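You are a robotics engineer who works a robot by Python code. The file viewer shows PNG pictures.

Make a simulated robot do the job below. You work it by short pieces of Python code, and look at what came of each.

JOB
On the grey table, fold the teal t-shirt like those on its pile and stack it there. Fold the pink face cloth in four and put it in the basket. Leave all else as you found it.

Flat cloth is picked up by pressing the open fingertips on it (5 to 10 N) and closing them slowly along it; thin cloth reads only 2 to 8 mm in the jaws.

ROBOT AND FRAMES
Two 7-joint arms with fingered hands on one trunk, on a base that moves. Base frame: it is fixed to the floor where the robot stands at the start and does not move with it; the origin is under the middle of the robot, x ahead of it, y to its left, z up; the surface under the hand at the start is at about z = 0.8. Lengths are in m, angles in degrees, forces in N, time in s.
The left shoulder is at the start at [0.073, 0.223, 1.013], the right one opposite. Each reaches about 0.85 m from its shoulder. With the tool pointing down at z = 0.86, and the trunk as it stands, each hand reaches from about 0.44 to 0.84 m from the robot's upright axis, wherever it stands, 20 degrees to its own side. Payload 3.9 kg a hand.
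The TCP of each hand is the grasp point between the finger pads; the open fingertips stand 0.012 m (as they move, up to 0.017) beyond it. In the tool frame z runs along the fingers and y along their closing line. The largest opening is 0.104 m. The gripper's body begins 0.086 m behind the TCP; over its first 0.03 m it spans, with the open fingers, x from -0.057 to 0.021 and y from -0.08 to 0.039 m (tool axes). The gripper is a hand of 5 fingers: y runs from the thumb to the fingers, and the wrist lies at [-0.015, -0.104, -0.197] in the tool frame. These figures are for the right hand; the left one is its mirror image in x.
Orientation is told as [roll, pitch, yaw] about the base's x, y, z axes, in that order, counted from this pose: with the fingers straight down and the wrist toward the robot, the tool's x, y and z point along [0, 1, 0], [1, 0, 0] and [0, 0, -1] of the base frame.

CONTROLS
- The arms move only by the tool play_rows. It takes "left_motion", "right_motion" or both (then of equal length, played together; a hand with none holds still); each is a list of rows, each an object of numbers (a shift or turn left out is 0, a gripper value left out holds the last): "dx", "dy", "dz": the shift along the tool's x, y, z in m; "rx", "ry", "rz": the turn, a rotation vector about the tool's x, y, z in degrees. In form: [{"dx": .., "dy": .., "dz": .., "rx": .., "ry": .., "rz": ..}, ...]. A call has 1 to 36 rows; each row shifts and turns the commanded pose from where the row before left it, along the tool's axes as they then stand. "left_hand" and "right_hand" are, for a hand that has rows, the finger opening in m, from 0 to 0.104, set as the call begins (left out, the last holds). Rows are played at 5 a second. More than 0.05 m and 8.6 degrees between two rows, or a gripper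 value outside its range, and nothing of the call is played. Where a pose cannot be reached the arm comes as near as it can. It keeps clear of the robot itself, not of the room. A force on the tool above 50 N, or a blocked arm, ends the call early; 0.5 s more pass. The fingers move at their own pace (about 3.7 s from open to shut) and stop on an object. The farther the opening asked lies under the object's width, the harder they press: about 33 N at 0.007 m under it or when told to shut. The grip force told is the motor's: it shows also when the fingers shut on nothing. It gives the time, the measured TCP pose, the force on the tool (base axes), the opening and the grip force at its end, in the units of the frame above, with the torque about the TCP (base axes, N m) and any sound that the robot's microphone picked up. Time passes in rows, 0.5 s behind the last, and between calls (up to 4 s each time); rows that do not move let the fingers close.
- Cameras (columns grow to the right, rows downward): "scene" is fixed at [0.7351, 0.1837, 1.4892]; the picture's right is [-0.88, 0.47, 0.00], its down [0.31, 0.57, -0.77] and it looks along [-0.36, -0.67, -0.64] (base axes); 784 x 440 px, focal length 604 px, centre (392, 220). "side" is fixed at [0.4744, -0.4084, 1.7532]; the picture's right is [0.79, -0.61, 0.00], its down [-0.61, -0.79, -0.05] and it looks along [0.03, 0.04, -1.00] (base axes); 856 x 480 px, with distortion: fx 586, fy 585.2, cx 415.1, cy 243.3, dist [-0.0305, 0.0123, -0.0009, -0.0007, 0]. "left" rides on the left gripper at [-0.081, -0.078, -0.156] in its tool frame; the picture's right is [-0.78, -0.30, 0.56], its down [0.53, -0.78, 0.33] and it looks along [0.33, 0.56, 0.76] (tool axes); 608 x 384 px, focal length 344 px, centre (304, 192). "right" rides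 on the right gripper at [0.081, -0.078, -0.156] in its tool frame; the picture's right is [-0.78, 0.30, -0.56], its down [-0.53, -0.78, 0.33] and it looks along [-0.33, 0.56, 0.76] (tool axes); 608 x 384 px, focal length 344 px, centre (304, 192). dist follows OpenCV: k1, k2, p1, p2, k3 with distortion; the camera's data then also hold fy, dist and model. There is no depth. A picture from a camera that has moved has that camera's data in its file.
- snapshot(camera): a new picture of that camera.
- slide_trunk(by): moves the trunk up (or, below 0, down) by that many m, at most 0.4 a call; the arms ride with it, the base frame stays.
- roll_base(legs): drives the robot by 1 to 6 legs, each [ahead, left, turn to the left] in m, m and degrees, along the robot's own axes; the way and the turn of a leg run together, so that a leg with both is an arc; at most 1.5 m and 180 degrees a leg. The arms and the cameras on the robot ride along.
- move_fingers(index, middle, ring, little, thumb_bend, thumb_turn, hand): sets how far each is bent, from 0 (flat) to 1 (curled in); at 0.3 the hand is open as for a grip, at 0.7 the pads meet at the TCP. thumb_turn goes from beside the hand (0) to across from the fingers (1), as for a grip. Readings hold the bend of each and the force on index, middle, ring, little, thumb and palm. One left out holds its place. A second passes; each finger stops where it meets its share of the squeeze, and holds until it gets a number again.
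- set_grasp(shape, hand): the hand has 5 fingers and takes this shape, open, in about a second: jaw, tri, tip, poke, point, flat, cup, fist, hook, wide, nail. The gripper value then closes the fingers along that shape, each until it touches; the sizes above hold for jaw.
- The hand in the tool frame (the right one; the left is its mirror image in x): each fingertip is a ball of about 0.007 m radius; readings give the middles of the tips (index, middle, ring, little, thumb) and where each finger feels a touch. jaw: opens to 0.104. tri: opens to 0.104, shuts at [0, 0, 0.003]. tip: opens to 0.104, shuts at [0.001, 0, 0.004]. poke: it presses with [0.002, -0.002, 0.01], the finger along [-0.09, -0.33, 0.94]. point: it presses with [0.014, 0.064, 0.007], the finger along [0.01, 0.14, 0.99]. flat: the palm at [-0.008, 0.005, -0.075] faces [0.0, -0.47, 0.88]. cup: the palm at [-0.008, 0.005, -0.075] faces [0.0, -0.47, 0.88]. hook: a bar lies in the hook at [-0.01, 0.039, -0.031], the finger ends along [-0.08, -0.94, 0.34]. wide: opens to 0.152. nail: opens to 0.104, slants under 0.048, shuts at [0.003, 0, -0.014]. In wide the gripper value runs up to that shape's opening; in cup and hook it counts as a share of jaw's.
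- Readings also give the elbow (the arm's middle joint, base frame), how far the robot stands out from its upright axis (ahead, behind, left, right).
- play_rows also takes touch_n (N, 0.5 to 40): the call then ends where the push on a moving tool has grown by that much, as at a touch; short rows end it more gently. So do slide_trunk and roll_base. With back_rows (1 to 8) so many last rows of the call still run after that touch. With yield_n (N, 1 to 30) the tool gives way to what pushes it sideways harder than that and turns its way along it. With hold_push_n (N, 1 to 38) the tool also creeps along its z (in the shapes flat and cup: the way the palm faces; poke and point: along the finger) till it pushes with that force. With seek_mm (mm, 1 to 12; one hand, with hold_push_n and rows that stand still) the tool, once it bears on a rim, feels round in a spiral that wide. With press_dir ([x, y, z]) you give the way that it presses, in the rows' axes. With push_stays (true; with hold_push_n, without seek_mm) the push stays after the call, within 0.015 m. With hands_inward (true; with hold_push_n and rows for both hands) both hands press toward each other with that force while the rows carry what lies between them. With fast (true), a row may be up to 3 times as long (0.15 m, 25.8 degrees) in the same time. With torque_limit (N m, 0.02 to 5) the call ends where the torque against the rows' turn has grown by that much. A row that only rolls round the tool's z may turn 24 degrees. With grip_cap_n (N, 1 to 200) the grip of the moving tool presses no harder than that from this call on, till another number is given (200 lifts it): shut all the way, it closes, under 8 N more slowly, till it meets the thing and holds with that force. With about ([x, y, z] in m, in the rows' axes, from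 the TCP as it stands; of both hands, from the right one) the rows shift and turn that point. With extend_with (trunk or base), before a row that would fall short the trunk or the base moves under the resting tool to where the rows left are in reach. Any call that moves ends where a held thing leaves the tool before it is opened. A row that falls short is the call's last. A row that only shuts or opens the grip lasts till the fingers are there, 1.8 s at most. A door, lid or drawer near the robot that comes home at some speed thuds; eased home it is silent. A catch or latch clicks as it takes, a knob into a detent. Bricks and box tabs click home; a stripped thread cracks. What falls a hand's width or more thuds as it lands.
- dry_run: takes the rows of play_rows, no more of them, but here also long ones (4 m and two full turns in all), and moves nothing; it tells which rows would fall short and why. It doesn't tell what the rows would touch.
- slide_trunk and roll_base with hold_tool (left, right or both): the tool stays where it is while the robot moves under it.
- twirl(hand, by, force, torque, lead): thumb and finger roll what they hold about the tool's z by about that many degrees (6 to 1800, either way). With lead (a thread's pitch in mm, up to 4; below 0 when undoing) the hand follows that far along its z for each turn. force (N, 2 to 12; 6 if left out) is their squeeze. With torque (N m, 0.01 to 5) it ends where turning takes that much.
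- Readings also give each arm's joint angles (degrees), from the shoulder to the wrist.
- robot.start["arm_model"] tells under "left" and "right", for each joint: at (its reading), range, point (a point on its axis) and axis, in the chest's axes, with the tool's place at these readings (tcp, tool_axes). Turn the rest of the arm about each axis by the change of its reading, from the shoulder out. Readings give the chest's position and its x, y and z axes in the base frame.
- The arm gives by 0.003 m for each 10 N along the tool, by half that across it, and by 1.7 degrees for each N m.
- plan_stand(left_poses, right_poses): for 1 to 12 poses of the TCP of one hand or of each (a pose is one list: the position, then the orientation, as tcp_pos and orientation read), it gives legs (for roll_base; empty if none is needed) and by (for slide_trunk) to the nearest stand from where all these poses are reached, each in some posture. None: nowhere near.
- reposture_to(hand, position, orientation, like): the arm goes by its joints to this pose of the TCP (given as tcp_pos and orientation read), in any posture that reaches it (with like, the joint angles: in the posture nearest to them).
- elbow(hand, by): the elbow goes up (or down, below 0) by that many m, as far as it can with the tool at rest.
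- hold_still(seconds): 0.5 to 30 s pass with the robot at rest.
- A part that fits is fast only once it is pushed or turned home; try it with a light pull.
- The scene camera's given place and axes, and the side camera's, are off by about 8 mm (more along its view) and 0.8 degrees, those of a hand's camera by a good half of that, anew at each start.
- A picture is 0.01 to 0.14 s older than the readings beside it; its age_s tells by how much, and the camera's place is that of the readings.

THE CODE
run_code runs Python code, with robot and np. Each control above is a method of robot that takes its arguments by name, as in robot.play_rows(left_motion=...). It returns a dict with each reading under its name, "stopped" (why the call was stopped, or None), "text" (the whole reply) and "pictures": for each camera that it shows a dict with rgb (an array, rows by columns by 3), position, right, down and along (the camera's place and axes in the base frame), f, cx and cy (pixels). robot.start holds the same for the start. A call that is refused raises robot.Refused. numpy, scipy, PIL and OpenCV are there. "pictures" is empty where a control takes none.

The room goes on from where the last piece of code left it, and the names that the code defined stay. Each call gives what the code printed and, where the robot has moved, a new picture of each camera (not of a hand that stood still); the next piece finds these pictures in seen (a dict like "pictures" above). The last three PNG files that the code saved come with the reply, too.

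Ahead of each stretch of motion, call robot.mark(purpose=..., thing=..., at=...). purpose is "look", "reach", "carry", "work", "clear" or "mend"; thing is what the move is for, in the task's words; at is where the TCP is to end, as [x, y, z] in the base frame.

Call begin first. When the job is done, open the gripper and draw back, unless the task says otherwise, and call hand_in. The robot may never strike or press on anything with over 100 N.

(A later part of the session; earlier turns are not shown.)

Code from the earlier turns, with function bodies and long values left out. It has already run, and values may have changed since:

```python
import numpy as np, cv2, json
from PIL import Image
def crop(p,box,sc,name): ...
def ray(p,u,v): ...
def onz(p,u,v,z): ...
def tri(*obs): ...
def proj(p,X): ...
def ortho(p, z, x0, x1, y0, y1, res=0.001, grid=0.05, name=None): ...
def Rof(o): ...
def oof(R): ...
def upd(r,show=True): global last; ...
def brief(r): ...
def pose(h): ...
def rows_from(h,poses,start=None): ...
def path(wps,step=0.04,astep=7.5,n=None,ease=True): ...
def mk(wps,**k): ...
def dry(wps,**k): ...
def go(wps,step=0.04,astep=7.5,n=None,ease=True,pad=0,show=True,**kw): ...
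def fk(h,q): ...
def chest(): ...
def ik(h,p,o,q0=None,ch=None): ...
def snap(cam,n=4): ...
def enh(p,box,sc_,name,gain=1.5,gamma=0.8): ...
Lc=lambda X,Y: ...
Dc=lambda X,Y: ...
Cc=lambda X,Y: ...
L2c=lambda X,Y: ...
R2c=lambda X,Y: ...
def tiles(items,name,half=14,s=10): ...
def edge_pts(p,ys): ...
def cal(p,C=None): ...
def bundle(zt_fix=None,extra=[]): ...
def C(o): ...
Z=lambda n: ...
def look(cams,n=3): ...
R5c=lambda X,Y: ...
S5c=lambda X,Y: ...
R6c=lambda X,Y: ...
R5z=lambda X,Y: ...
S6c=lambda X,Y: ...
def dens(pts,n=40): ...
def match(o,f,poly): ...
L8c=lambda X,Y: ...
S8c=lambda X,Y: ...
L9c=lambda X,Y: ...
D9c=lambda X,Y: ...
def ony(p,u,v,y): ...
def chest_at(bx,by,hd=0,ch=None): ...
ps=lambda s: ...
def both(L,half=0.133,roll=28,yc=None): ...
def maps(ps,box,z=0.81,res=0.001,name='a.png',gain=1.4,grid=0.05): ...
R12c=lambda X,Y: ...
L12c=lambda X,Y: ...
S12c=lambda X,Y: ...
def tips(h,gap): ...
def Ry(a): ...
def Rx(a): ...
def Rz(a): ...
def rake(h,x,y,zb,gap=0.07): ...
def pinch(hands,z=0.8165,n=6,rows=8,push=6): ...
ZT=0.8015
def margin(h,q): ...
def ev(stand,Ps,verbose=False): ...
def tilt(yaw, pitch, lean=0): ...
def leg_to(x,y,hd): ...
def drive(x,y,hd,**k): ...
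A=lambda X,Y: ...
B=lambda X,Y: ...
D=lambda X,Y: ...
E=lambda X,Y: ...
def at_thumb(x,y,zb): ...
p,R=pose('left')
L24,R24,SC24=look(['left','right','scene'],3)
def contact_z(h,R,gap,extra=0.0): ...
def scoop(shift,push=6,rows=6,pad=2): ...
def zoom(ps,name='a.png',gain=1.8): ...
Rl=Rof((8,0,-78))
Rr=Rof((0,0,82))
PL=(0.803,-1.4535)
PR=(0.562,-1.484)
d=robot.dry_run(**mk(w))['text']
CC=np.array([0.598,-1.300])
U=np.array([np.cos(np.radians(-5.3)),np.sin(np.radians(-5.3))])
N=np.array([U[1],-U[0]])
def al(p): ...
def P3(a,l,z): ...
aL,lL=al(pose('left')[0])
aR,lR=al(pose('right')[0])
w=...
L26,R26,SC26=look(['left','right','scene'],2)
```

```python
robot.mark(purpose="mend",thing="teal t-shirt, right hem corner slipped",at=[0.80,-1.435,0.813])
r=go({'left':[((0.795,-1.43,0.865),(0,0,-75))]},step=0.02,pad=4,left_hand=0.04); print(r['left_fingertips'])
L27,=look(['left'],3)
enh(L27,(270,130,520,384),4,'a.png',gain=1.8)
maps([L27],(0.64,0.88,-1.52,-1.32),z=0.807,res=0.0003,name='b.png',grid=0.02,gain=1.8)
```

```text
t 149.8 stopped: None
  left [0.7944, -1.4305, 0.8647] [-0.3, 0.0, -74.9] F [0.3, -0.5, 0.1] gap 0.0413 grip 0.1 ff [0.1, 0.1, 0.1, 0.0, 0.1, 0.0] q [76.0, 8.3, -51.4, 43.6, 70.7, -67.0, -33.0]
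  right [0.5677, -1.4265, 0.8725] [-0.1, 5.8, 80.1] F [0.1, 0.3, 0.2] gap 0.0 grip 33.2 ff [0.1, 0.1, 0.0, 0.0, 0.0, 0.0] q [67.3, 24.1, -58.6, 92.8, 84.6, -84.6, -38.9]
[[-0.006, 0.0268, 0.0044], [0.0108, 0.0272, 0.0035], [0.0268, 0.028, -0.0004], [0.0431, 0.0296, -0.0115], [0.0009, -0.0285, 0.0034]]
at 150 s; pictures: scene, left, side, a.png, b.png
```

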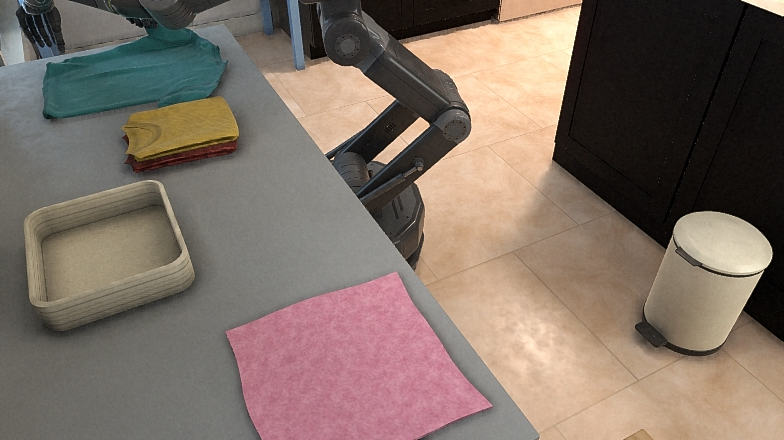

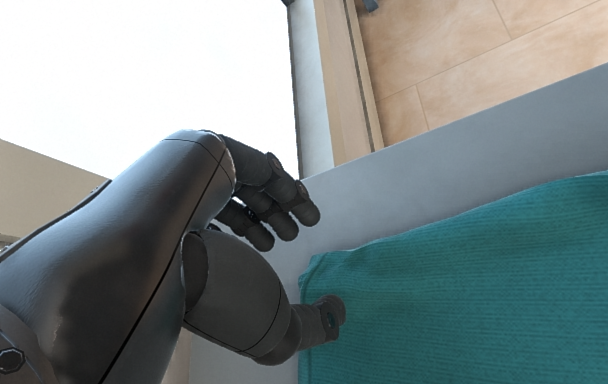

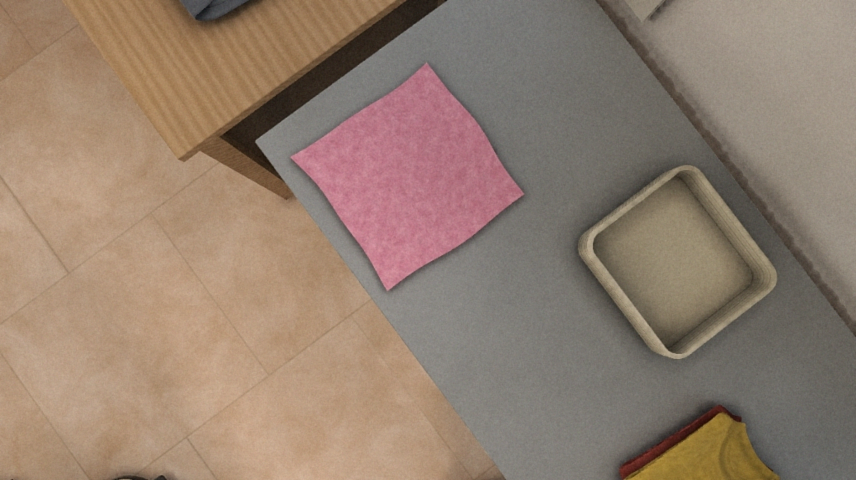

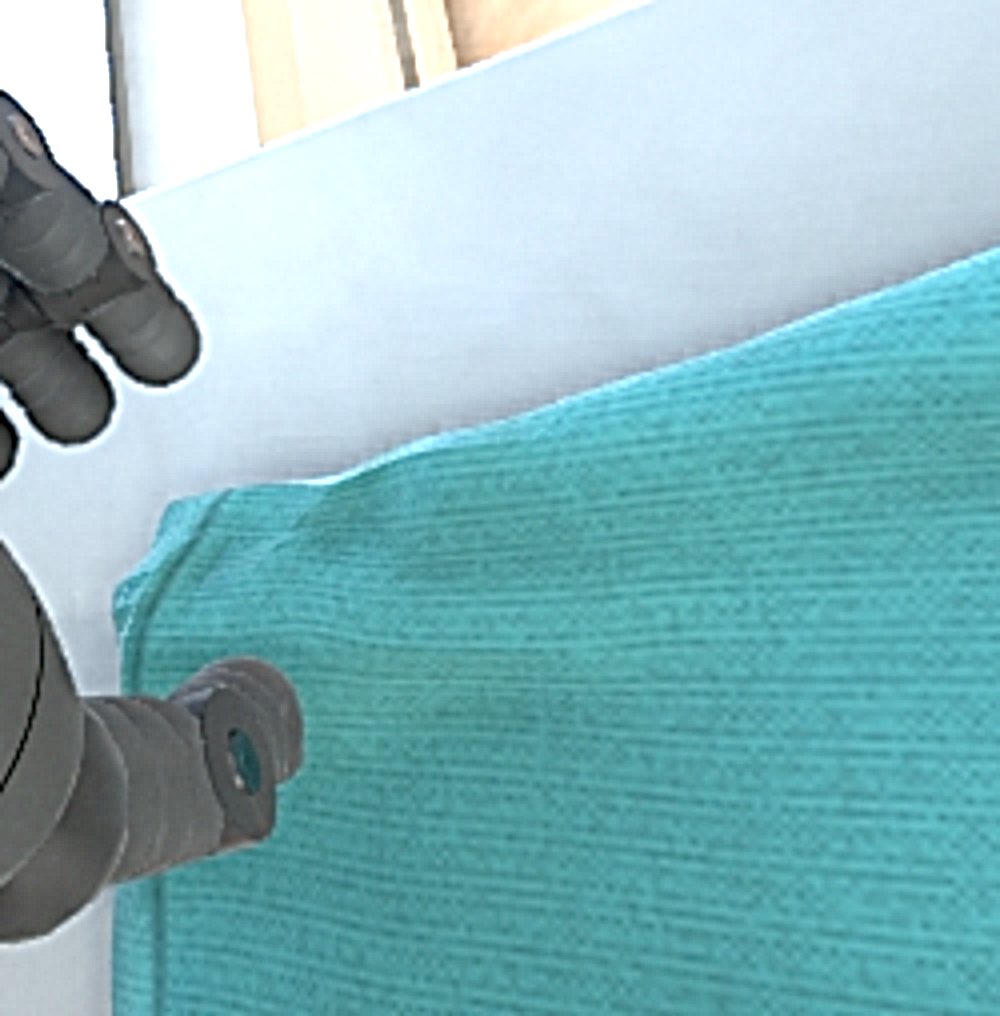

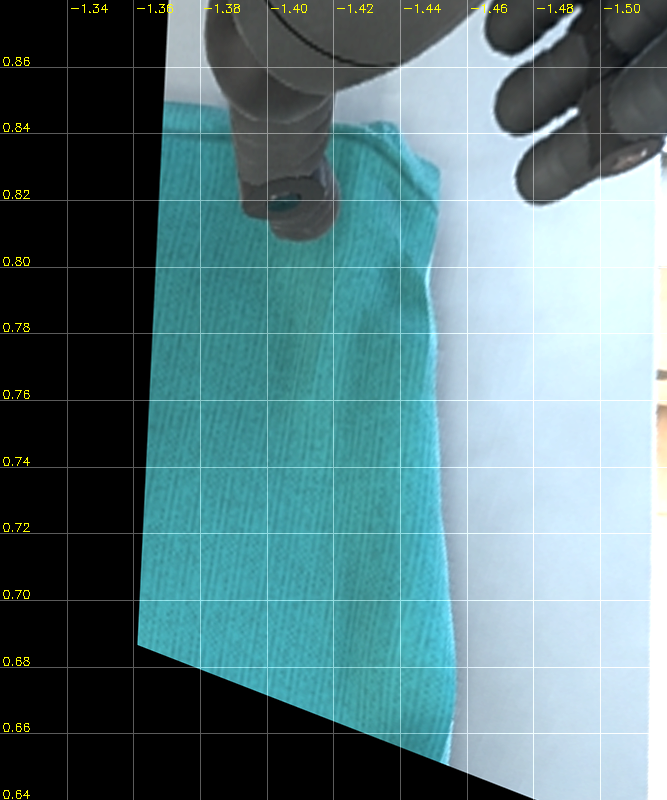

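```python
Rl=Rof((0,0,-76)); PL=(0.803,-1.442)
w={'left':[((*PL,0.84),Rl),((*PL,0.817),Rl)]}
d=robot.dry_run(**mk(w))['text']; print(d[:300])
if d.startswith('every'):
    r=go(w,step=0.015,show=False)
    r=upd(robot.play_rows(left_motion=Z(3),hold_push_n=6))
    r=upd(robot.play_rows(left_motion=Z(6),left_hand=0.0,hold_push_n=6)); print(r['left_fingertips'])
    L28,=look(['left'],2); zoom([L28])
```

```text
every row is in reach
left fingertips at the last pose, as now bent (base frame): [[0.804, -1.47, 0.813], [0.82, -1.466, 0.813], [0.836, -1.462, 0.817], [0.852, -1.461, 0.829], [0.798, -1.415, 0.814]]
t 152.2 stopped: None
  left [0.8033, -1.4428, 0.8132] [0.2, 0.2, -75.9] F [0.6, 0.3, 6.0] gap 0.0416 grip 0.1 ff [0.0, 0.1, 0.0, 0.1, 0.0, 0.0] q [75.9, 1.2, -50.0, 27.1, 71.6, -60.9, -44.7]
  right [0.5674, -1.4265, 0.8725] [-0.1, 5.8, 80.1] F [0.1, 0.3, -0.1] gap 0.0 grip 33.0 ff [0.0, 0.1, 0.0, 0.0, 0.0, 0.1] q [67.3, 24.0, -58.7, 92.7, 84.6, -84.6, -39.0]
t 155.8 stopped: None
  left [0.8034, -1.4432, 0.814] [0.2, 0.0, -75.9] F [-0.8, 0.7, 5.4] gap 0.0 grip 33.5 ff [0.0, 0.0, 0.0, 0.0, 0.1, 0.0] q [75.9, 1.2, -49.8, 27.1, 71.6, -61.0, -44.8]
  right [0.5674, -1.4264, 0.8726] [-0.1, 5.8, 80.1] F [0.2, 0.1, 0.3] gap 0.0 grip 33.7 ff [0.0, 0.1, 0.0, 0.1, 0.0, 0.0] q [67.3, 24.0, -58.7, 92.7, 84.6, -84.6, -39.0]
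[[-0.0057, 0.0036, 0.004], [0.0091, 0.0043, 0.0041], [0.027, -0.0001, 0.0018], [0.0435, 0.0019, -0.0121], [0.0003, -0.011, 0.0035]]
at 156 s; pictures: scene, left, side, a.png
```

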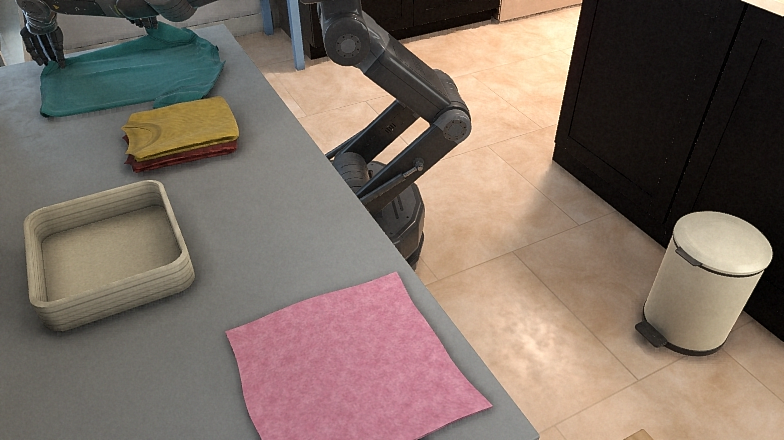

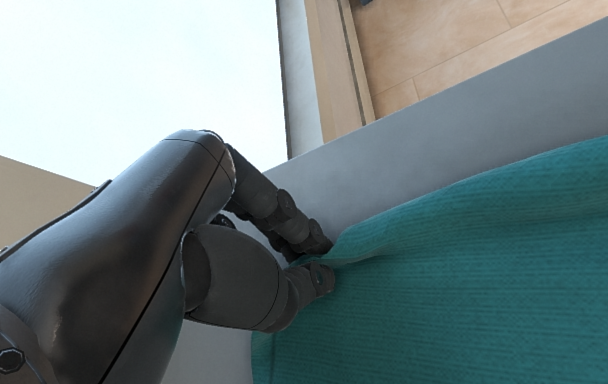

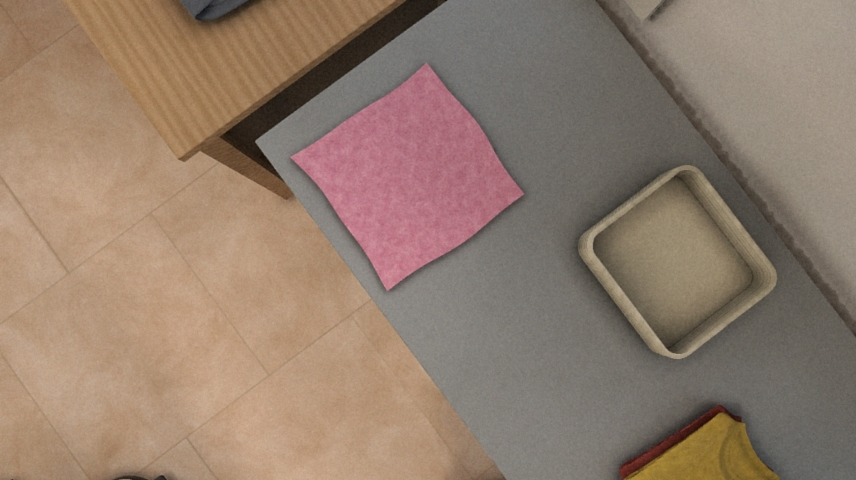

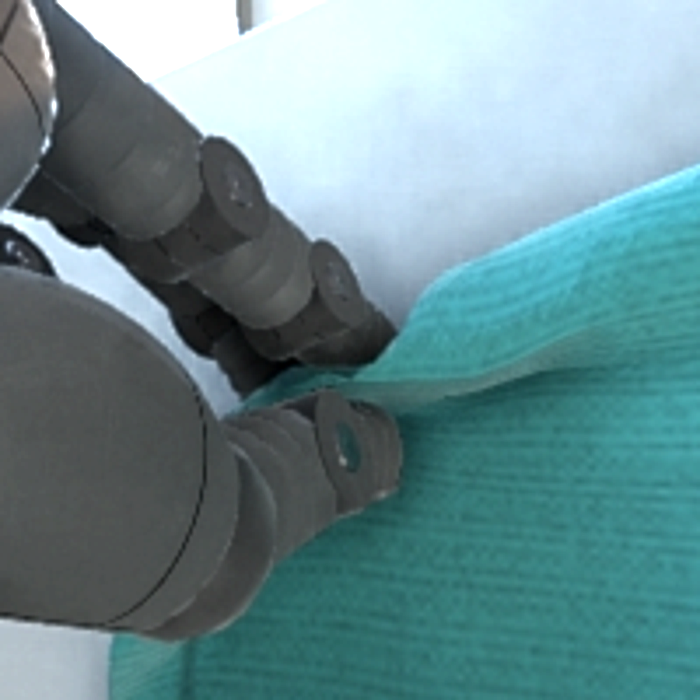

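```python
R28,SC28=look(['right','scene'],3)
a=ortho(cal(R28),0.805,0.4,0.92,-1.52,-1.05,res=0.0007); b=ortho(cal(SC28),0.805,0.4,0.92,-1.52,-1.05,res=0.0007); c=ortho(cal(SC24),0.805,0.4,0.92,-1.52,-1.05,res=0.0007)
Image.fromarray(np.clip(np.hstack([a,b,c])*1.3,0,255).astype(np.uint8)).save('a.png')
```

```text
at 156 s; pictures: none, as the robot has not moved
```

View /workdir/runs/start0/a.png

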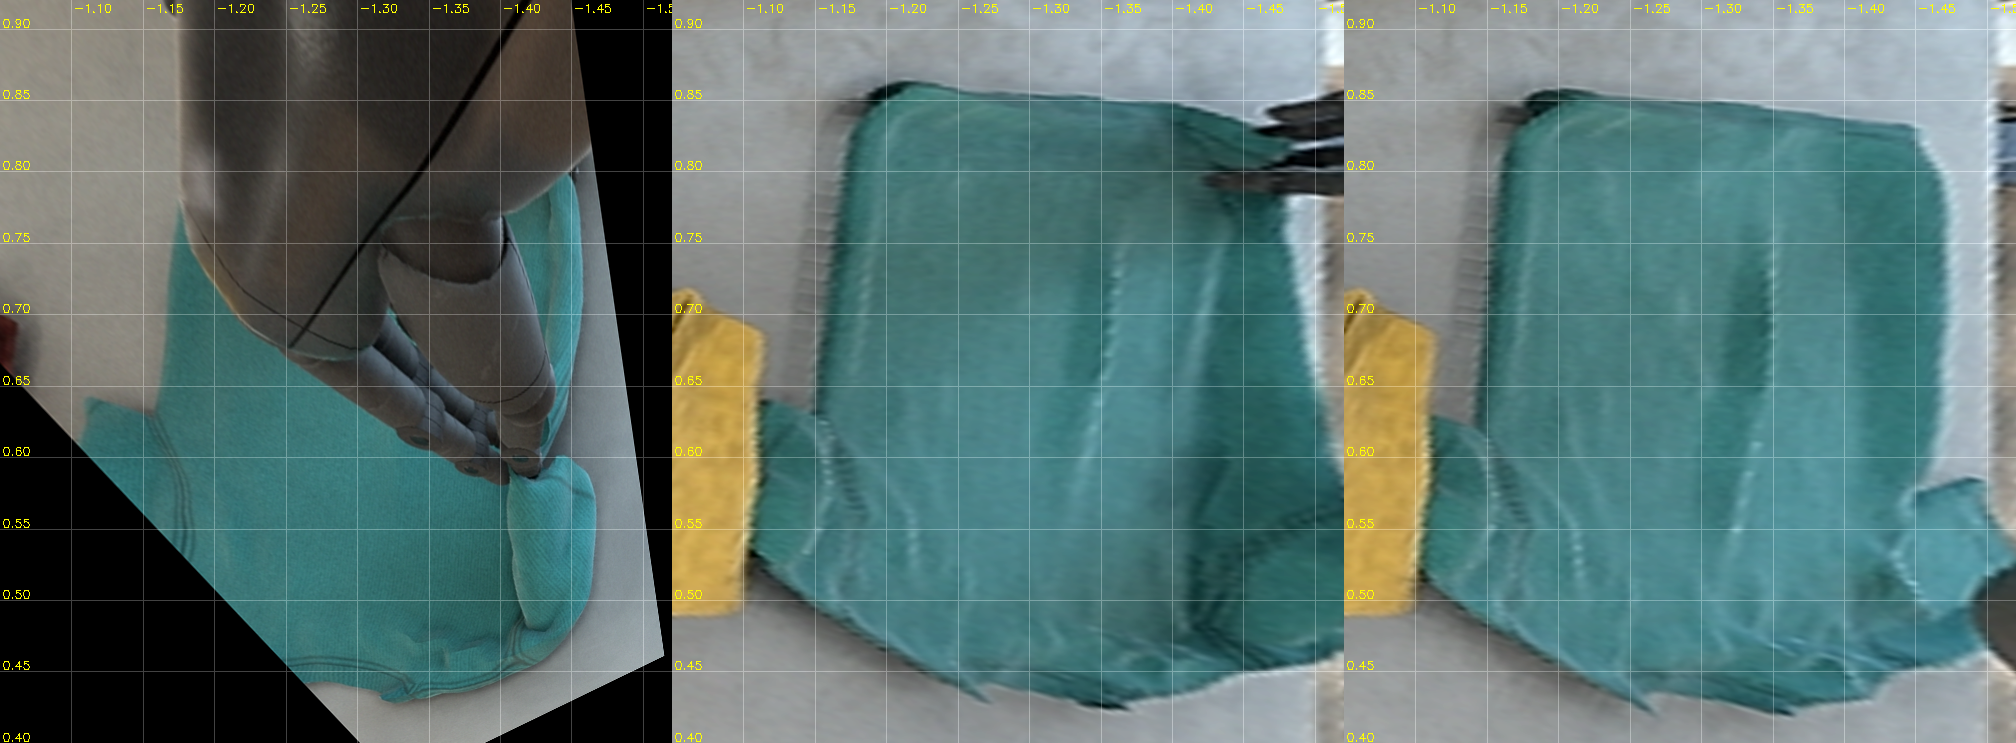

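```python
CC=np.array([0.606,-1.306]); U=np.array([np.cos(np.radians(-6.8)),np.sin(np.radians(-6.8))]); N=np.array([U[1],-U[0]])
aL,lL=al(pose('left')[0]); aR,lR=al(pose('right')[0]); print(aL,lL,aR,lR); aR=-0.020
robot.mark(purpose="work",thing="teal t-shirt, fold the right side in",at=P3(aL,0.058,0.826).tolist())
w={'left':[(P3(aL,lL-0.008,0.838),(0,-8,-77)),(P3(aL+0.002,0.07,0.856),(0,-22,-80)),(P3(aL+0.003,0.042,0.848),(0,-30,-82))],
   'right':[(P3(aR,0.095,0.885),(0,6,75)),(P3(aR,0.04,0.882),(0,6,58)),(P3(aR,-0.004,0.855),(0,6,42))]}
d=robot.dry_run(**mk(w,step=0.018))['text']; print(d[:300])
if d.startswith('every'):
    r=go(w,step=0.018,astep=5); print(r['left_elbow'],r['right_elbow'])
    L29,R29,SC29=look(['left','right','scene'],2)
    enh(SC29,(30,10,270,125),6,'c.png',gain=1.4)
```

```text
0.21225641575188234 0.11286192436851357 -0.0240726308288096 0.12412344035265782
every row is in reach
left fingertips at the last pose, as now bent (base frame): [[0.809, -1.377, 0.842], [0.824, -1.376, 0.842], [0.842, -1.369, 0.843], [0.857, -1.362, 0.855], [0.814, -1.365, 0.836]]
right fingertips at the last pose, as now bent (base frame): [[0.586, -1.292, 0.849], [0.595, -1.
t 159.1 stopped: None
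  left [0.815, -1.3724, 0.8435] [-0.2, -29.9, -82.0] F [-0.5, 0.2, 0.1] gap 0.0 grip 33.2 ff [0.0, 0.0, 0.0, 0.0, 0.0, 0.1] q [58.9, 17.7, -29.4, 48.6, 93.4, -60.7, -69.0]
  right [0.587, -1.2999, 0.8546] [-0.2, 6.3, 41.8] F [0.0, 0.3, 0.3] gap 0.0 grip 32.9 ff [0.0, 0.0, 0.1, 0.0, 0.0, 0.0] q [66.4, 9.5, -67.6, 97.4, 53.9, -79.2, 16.5]
[0.528, -1.054, 0.953] [0.369, -1.604, 0.975]
at 159 s; pictures: scene, right, left, side, c.png
```

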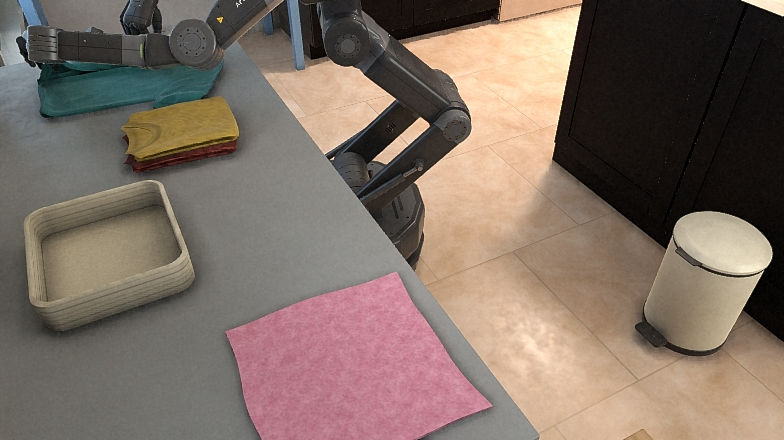

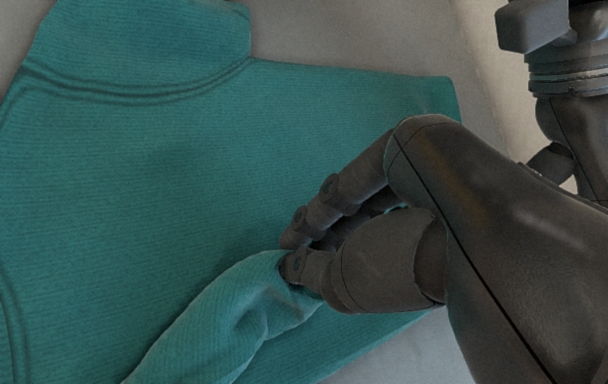

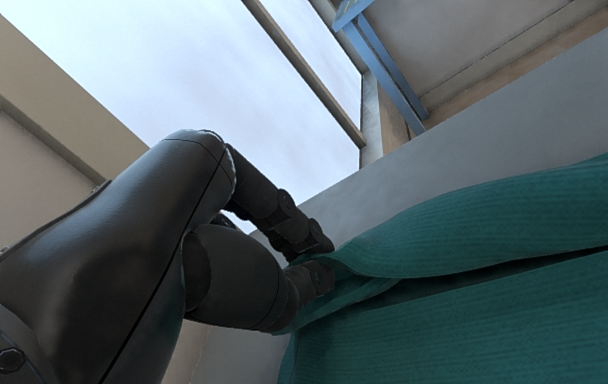

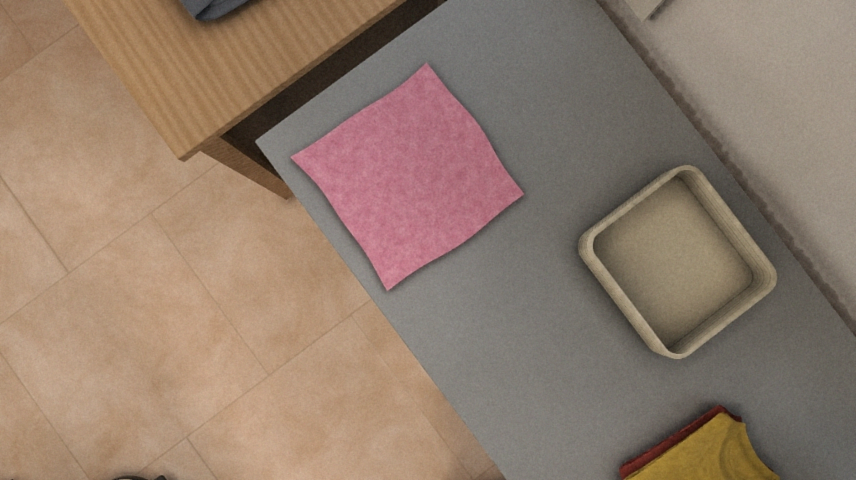

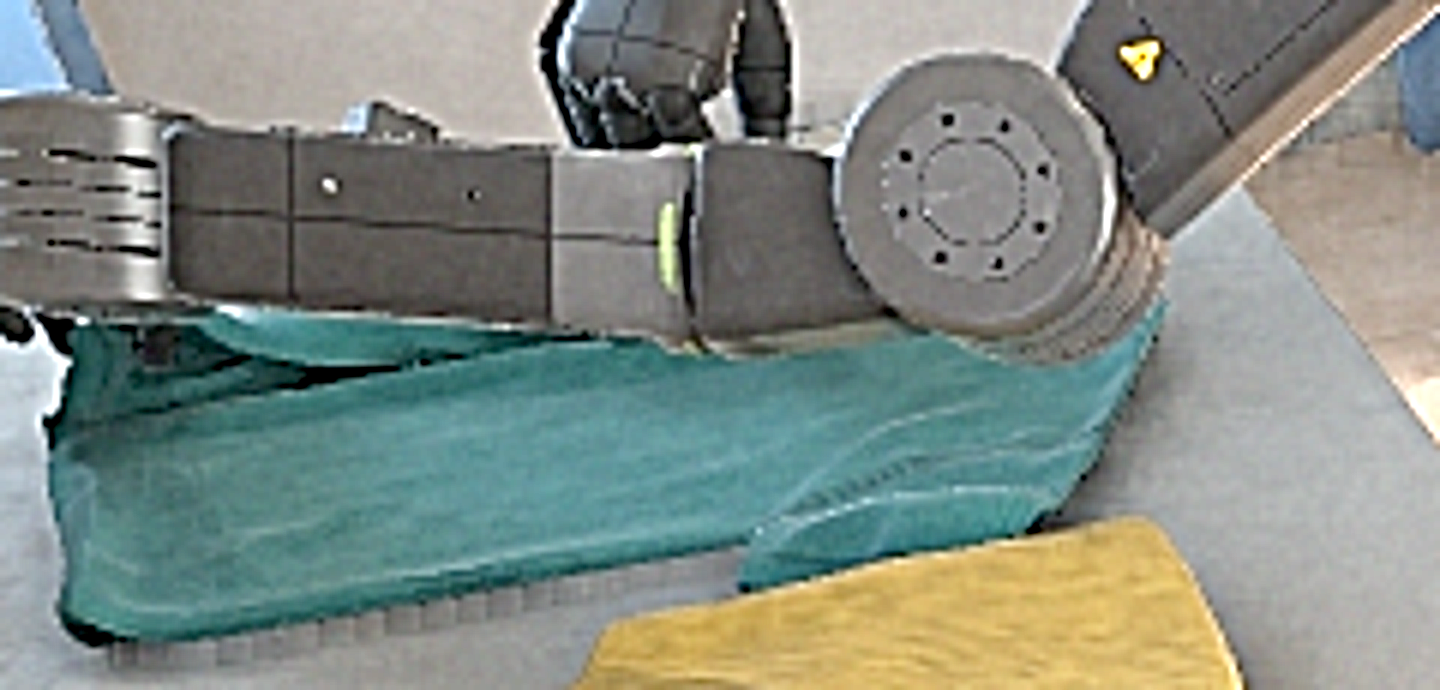

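```python
w={'left':[(P3(aL+0.003,0.052,0.826),(0,-15,-82))],'right':[(P3(aR,0.008,0.826),(0,3,42))]}
r=go(w,step=0.012,astep=4,show=False)
r=upd(robot.play_rows(left_motion=Z(3),right_motion=Z(3),left_hand=0.045,right_hand=0.04),False)
w={'left':[(P3(aL+0.002,0.043,0.827),(0,5,-82)),(P3(aL,-0.005,0.829),(0,8,-80)),(P3(aL-0.01,-0.04,0.86),(0,5,-76)),((0.72,-1.23,0.98),(0,5,-65))],
   'right':[(P3(aR,0.008,0.845),(0,3,42)),(P3(aR-0.003,0.012,0.88),(0,4,40)),(P3(aR-0.01,0.03,0.92),(0,6,36)),((0.53,-1.43,1.02),(0,10,25))]}
d=robot.dry_run(**mk(w,step=0.02))['text']; print(d[:300])
if d.startswith('every'):
    r=go(w,step=0.02,astep=6)
    L30,R30,SC30=look(['left','right','scene'],3)
    maps([L30,R30],(0.4,0.92,-1.52,-1.05),z=0.808,res=0.0007)
    enh(SC30,(30,10,270,125),6,'c.png',gain=1.4)
```

```text
every row is in reach
left fingertips at the last pose, as now bent (base frame): [[0.726, -1.259, 0.973], [0.742, -1.252, 0.973], [0.757, -1.245, 0.977], [0.772, -1.242, 0.989], [0.706, -1.202, 0.98]]
right fingertips at the last pose, as now bent (base frame): [[0.552, -1.413, 1.011], [0.559, -1.4
t 165.8 stopped: None
  left [0.7191, -1.2301, 0.9806] [0.5, 5.0, -64.9] F [-0.1, -0.5, -0.2] gap 0.0456 grip 0.0 ff [0.0, 0.1, 0.0, 0.0, 0.0, 0.1] q [71.6, 42.4, -43.3, 94.2, 75.8, -88.6, -5.7]
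  right [0.5309, -1.4303, 1.0199] [0.1, 10.3, 25.0] F [-0.1, 0.1, -0.1] gap 0.0412 grip 0.0 ff [0.0, 0.0, 0.0, 0.0, 0.0, 0.0] q [82.3, 25.7, -53.8, 112.1, 73.9, -100.7, 32.9]
at 166 s; pictures: scene, right, left, side, a.png, c.png
```

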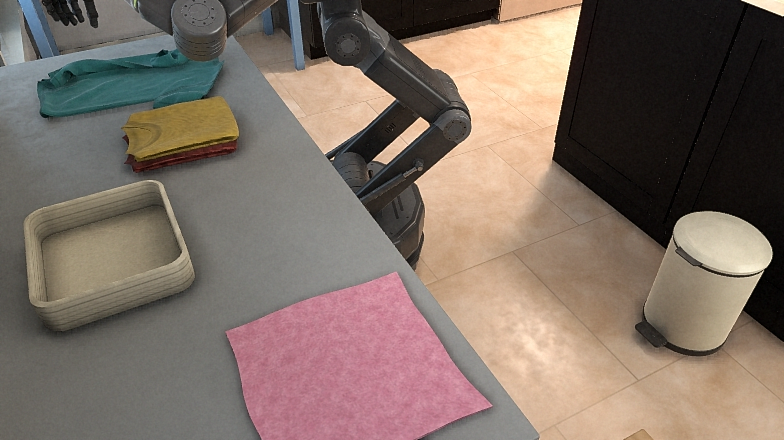

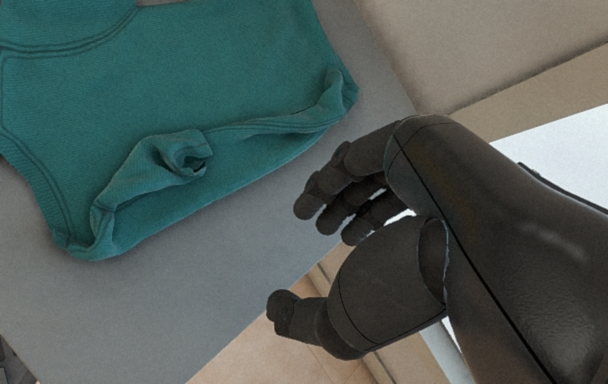

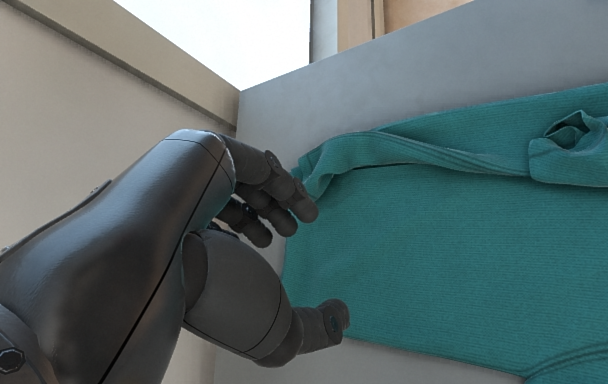

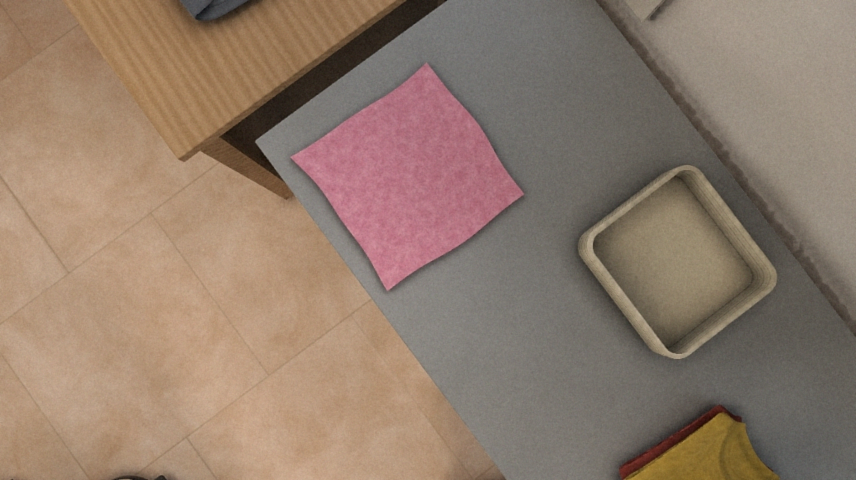

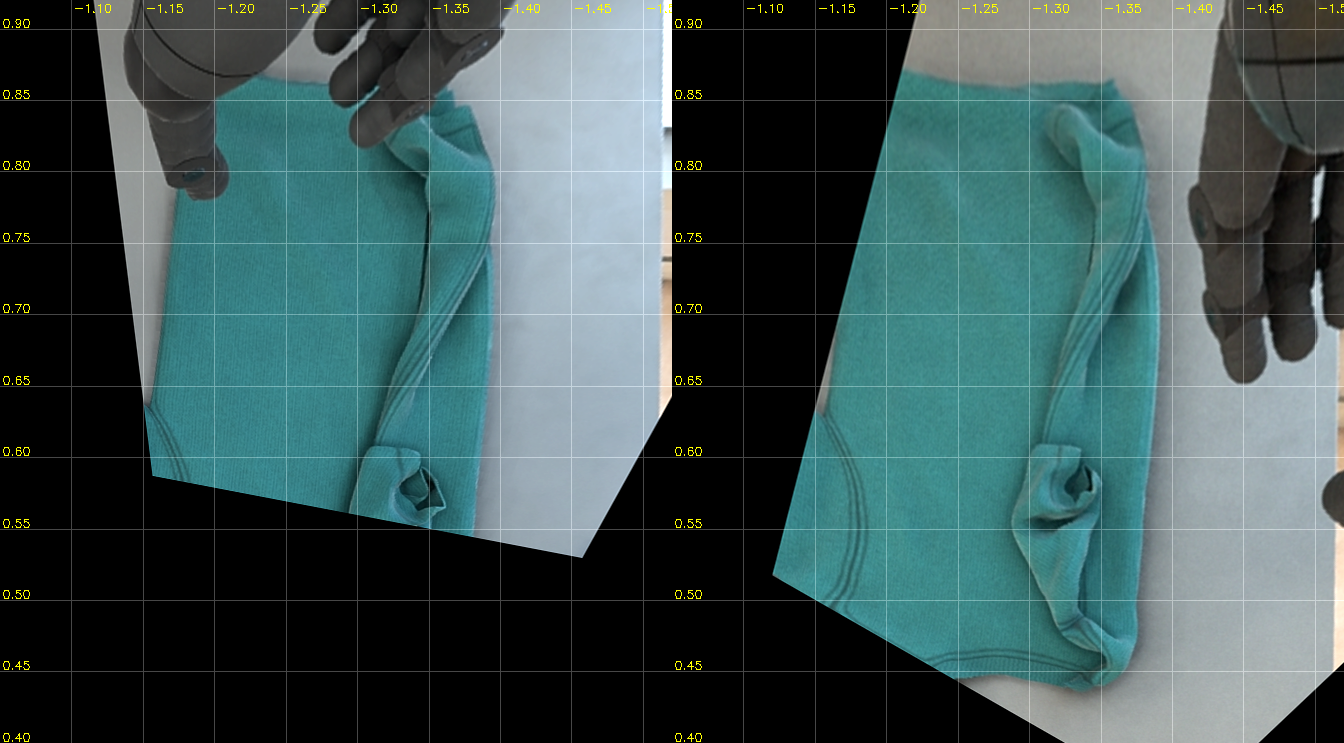

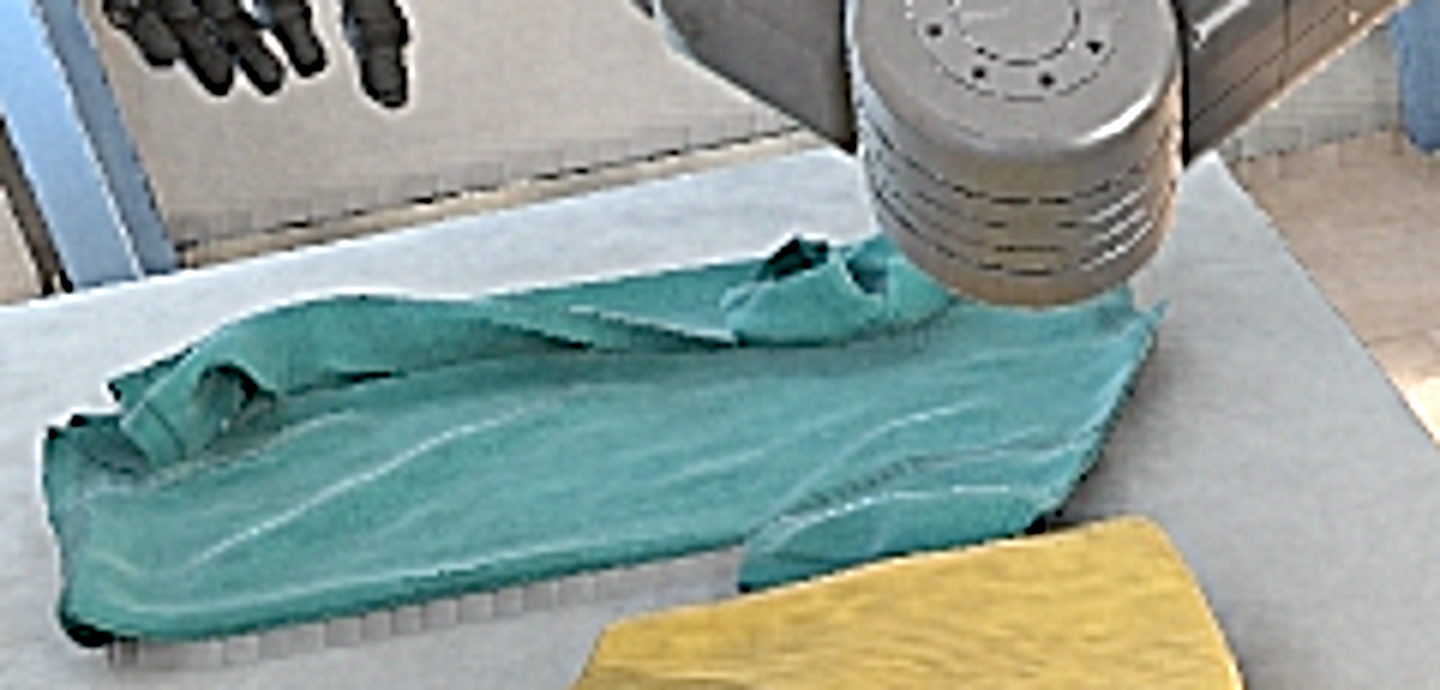

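```python
enh(L30,(270,90,470,230),7,'a.png',gain=1.8)
enh(R30,(70,110,240,270),7,'b.png',gain=1.8)
enh(R30,(220,40,380,170),8,'c.png',gain=1.8)
```

```text
at 166 s; pictures: a.png, b.png, c.png
```

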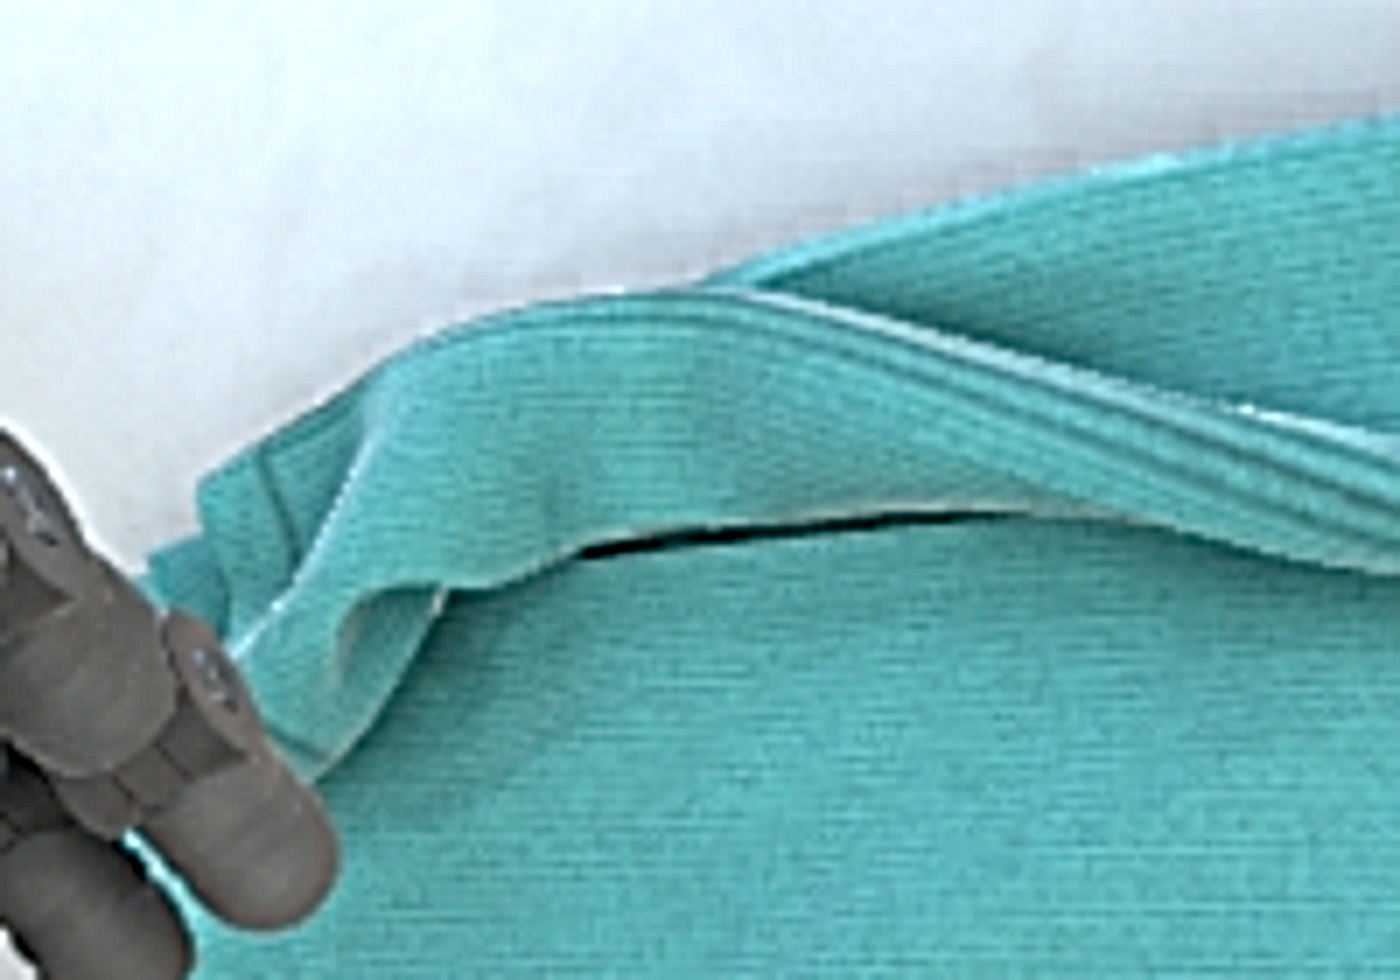

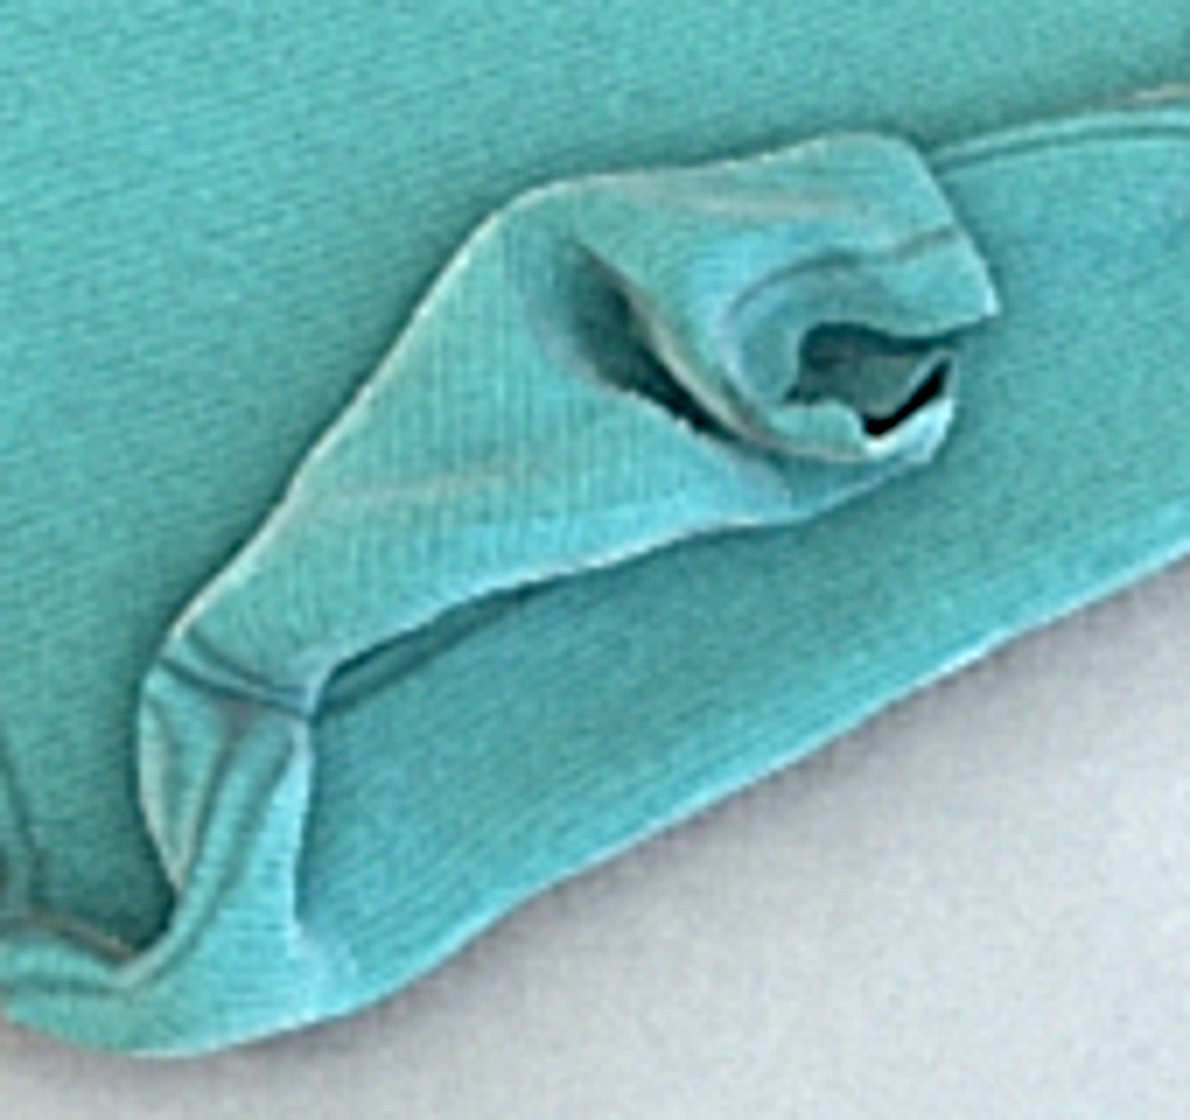

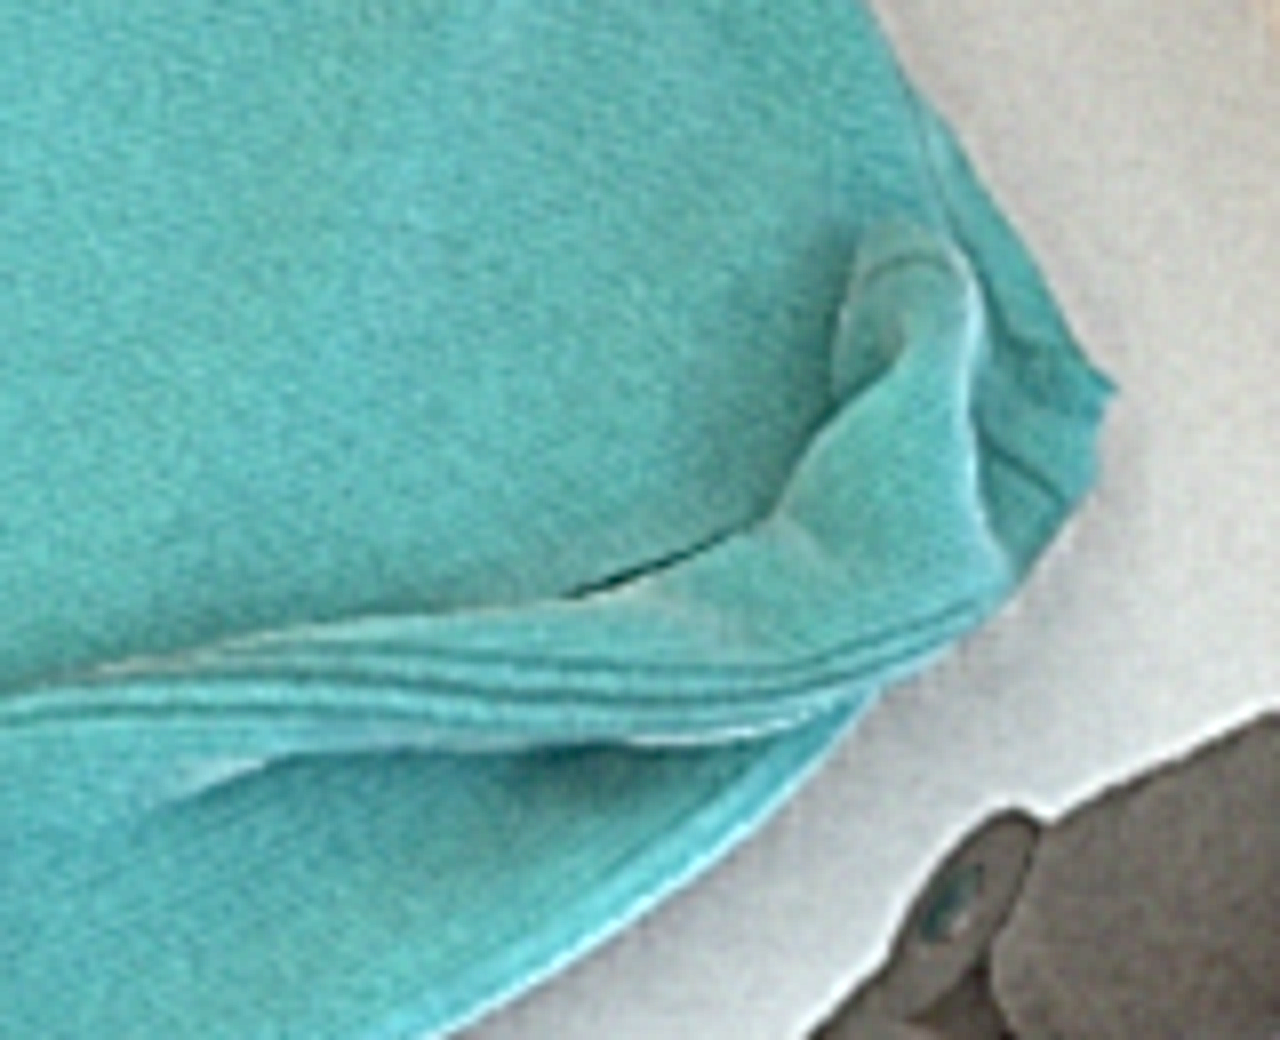

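```python
A=lambda X,Y:(cal(L30),270+X/7,90+Y/7); B=lambda X,Y:(cal(R30),220+X/8,40+Y/8); B2=lambda X,Y:(cal(R30),70+X/7,110+Y/7)
print('top corner',tri(A(198,487),B(1095,475)),'stitch',tri(A(262,455),B(1068,508)))
print('lower corner',tri(A(148,560),B(1117,392)))
print('tail stitch',tri(A(310,755),B(900,262)))
sm=[(985,600),(900,655),(780,695),(600,695),(400,675),(200,685),(0,715)]
for X in [(470,325),(560,305),(700,300),(850,330),(1050,410),(1300,490)]: print('seam',match(A(*X),B,sm))
low=[(870,700),(800,775),(700,870),(550,970),(440,1035)]
for X in [(720,280),(850,230),(1000,190),(1250,140)]: print('fold',match(A(*X),B,low))
enh(L30,(500,90,608,200),9,'a.png',gain=1.8)
```

```text
top corner (array([ 0.8385, -1.3714,  0.8176]), [0.0005, 0.0005]) stitch (array([ 0.8241, -1.3735,  0.8207]), [0.0003, 0.0003])
lower corner (array([ 0.8488, -1.3599,  0.8205]), [0.0015, 0.0015])
tail stitch (array([ 0.8164, -1.3203,  0.8212]), [0.0027, 0.0027])
seam (array([ 0.7763, -1.3793,  0.8355]), [0.0, 0.0], array([965., 613.]))
seam (array([ 0.7614, -1.3793,  0.8344]), [0.0, 0.0], array([904., 652.]))
seam (array([ 0.7393, -1.375 ,  0.8331]), [0.0001, 0.0001], array([798., 689.]))
seam (array([ 0.7174, -1.365 ,  0.8321]), [0.0001, 0.0001], array([669., 695.]))
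seam (array([ 0.692 , -1.3484,  0.8274]), [0.0002, 0.0002], array([482., 683.]))
seam (array([ 0.6624, -1.3318,  0.8228]), [0.0, 0.0], array([262., 682.]))
fold (array([ 0.7429, -1.3874,  0.8146]), [0.0, 0.0], array([792., 782.]))
fold (array([ 0.7217, -1.3902,  0.8149]), [0.0001, 0.0001], array([718., 853.]))
fold (array([ 0.6991, -1.391 ,  0.8134]), [0.0001, 0.0001], array([619., 924.]))
fold (array([ 0.6647, -1.39  ,  0.8116]), [0.0001, 0.0001], array([ 457., 1025.]))
at 166 s; pictures: a.png
```

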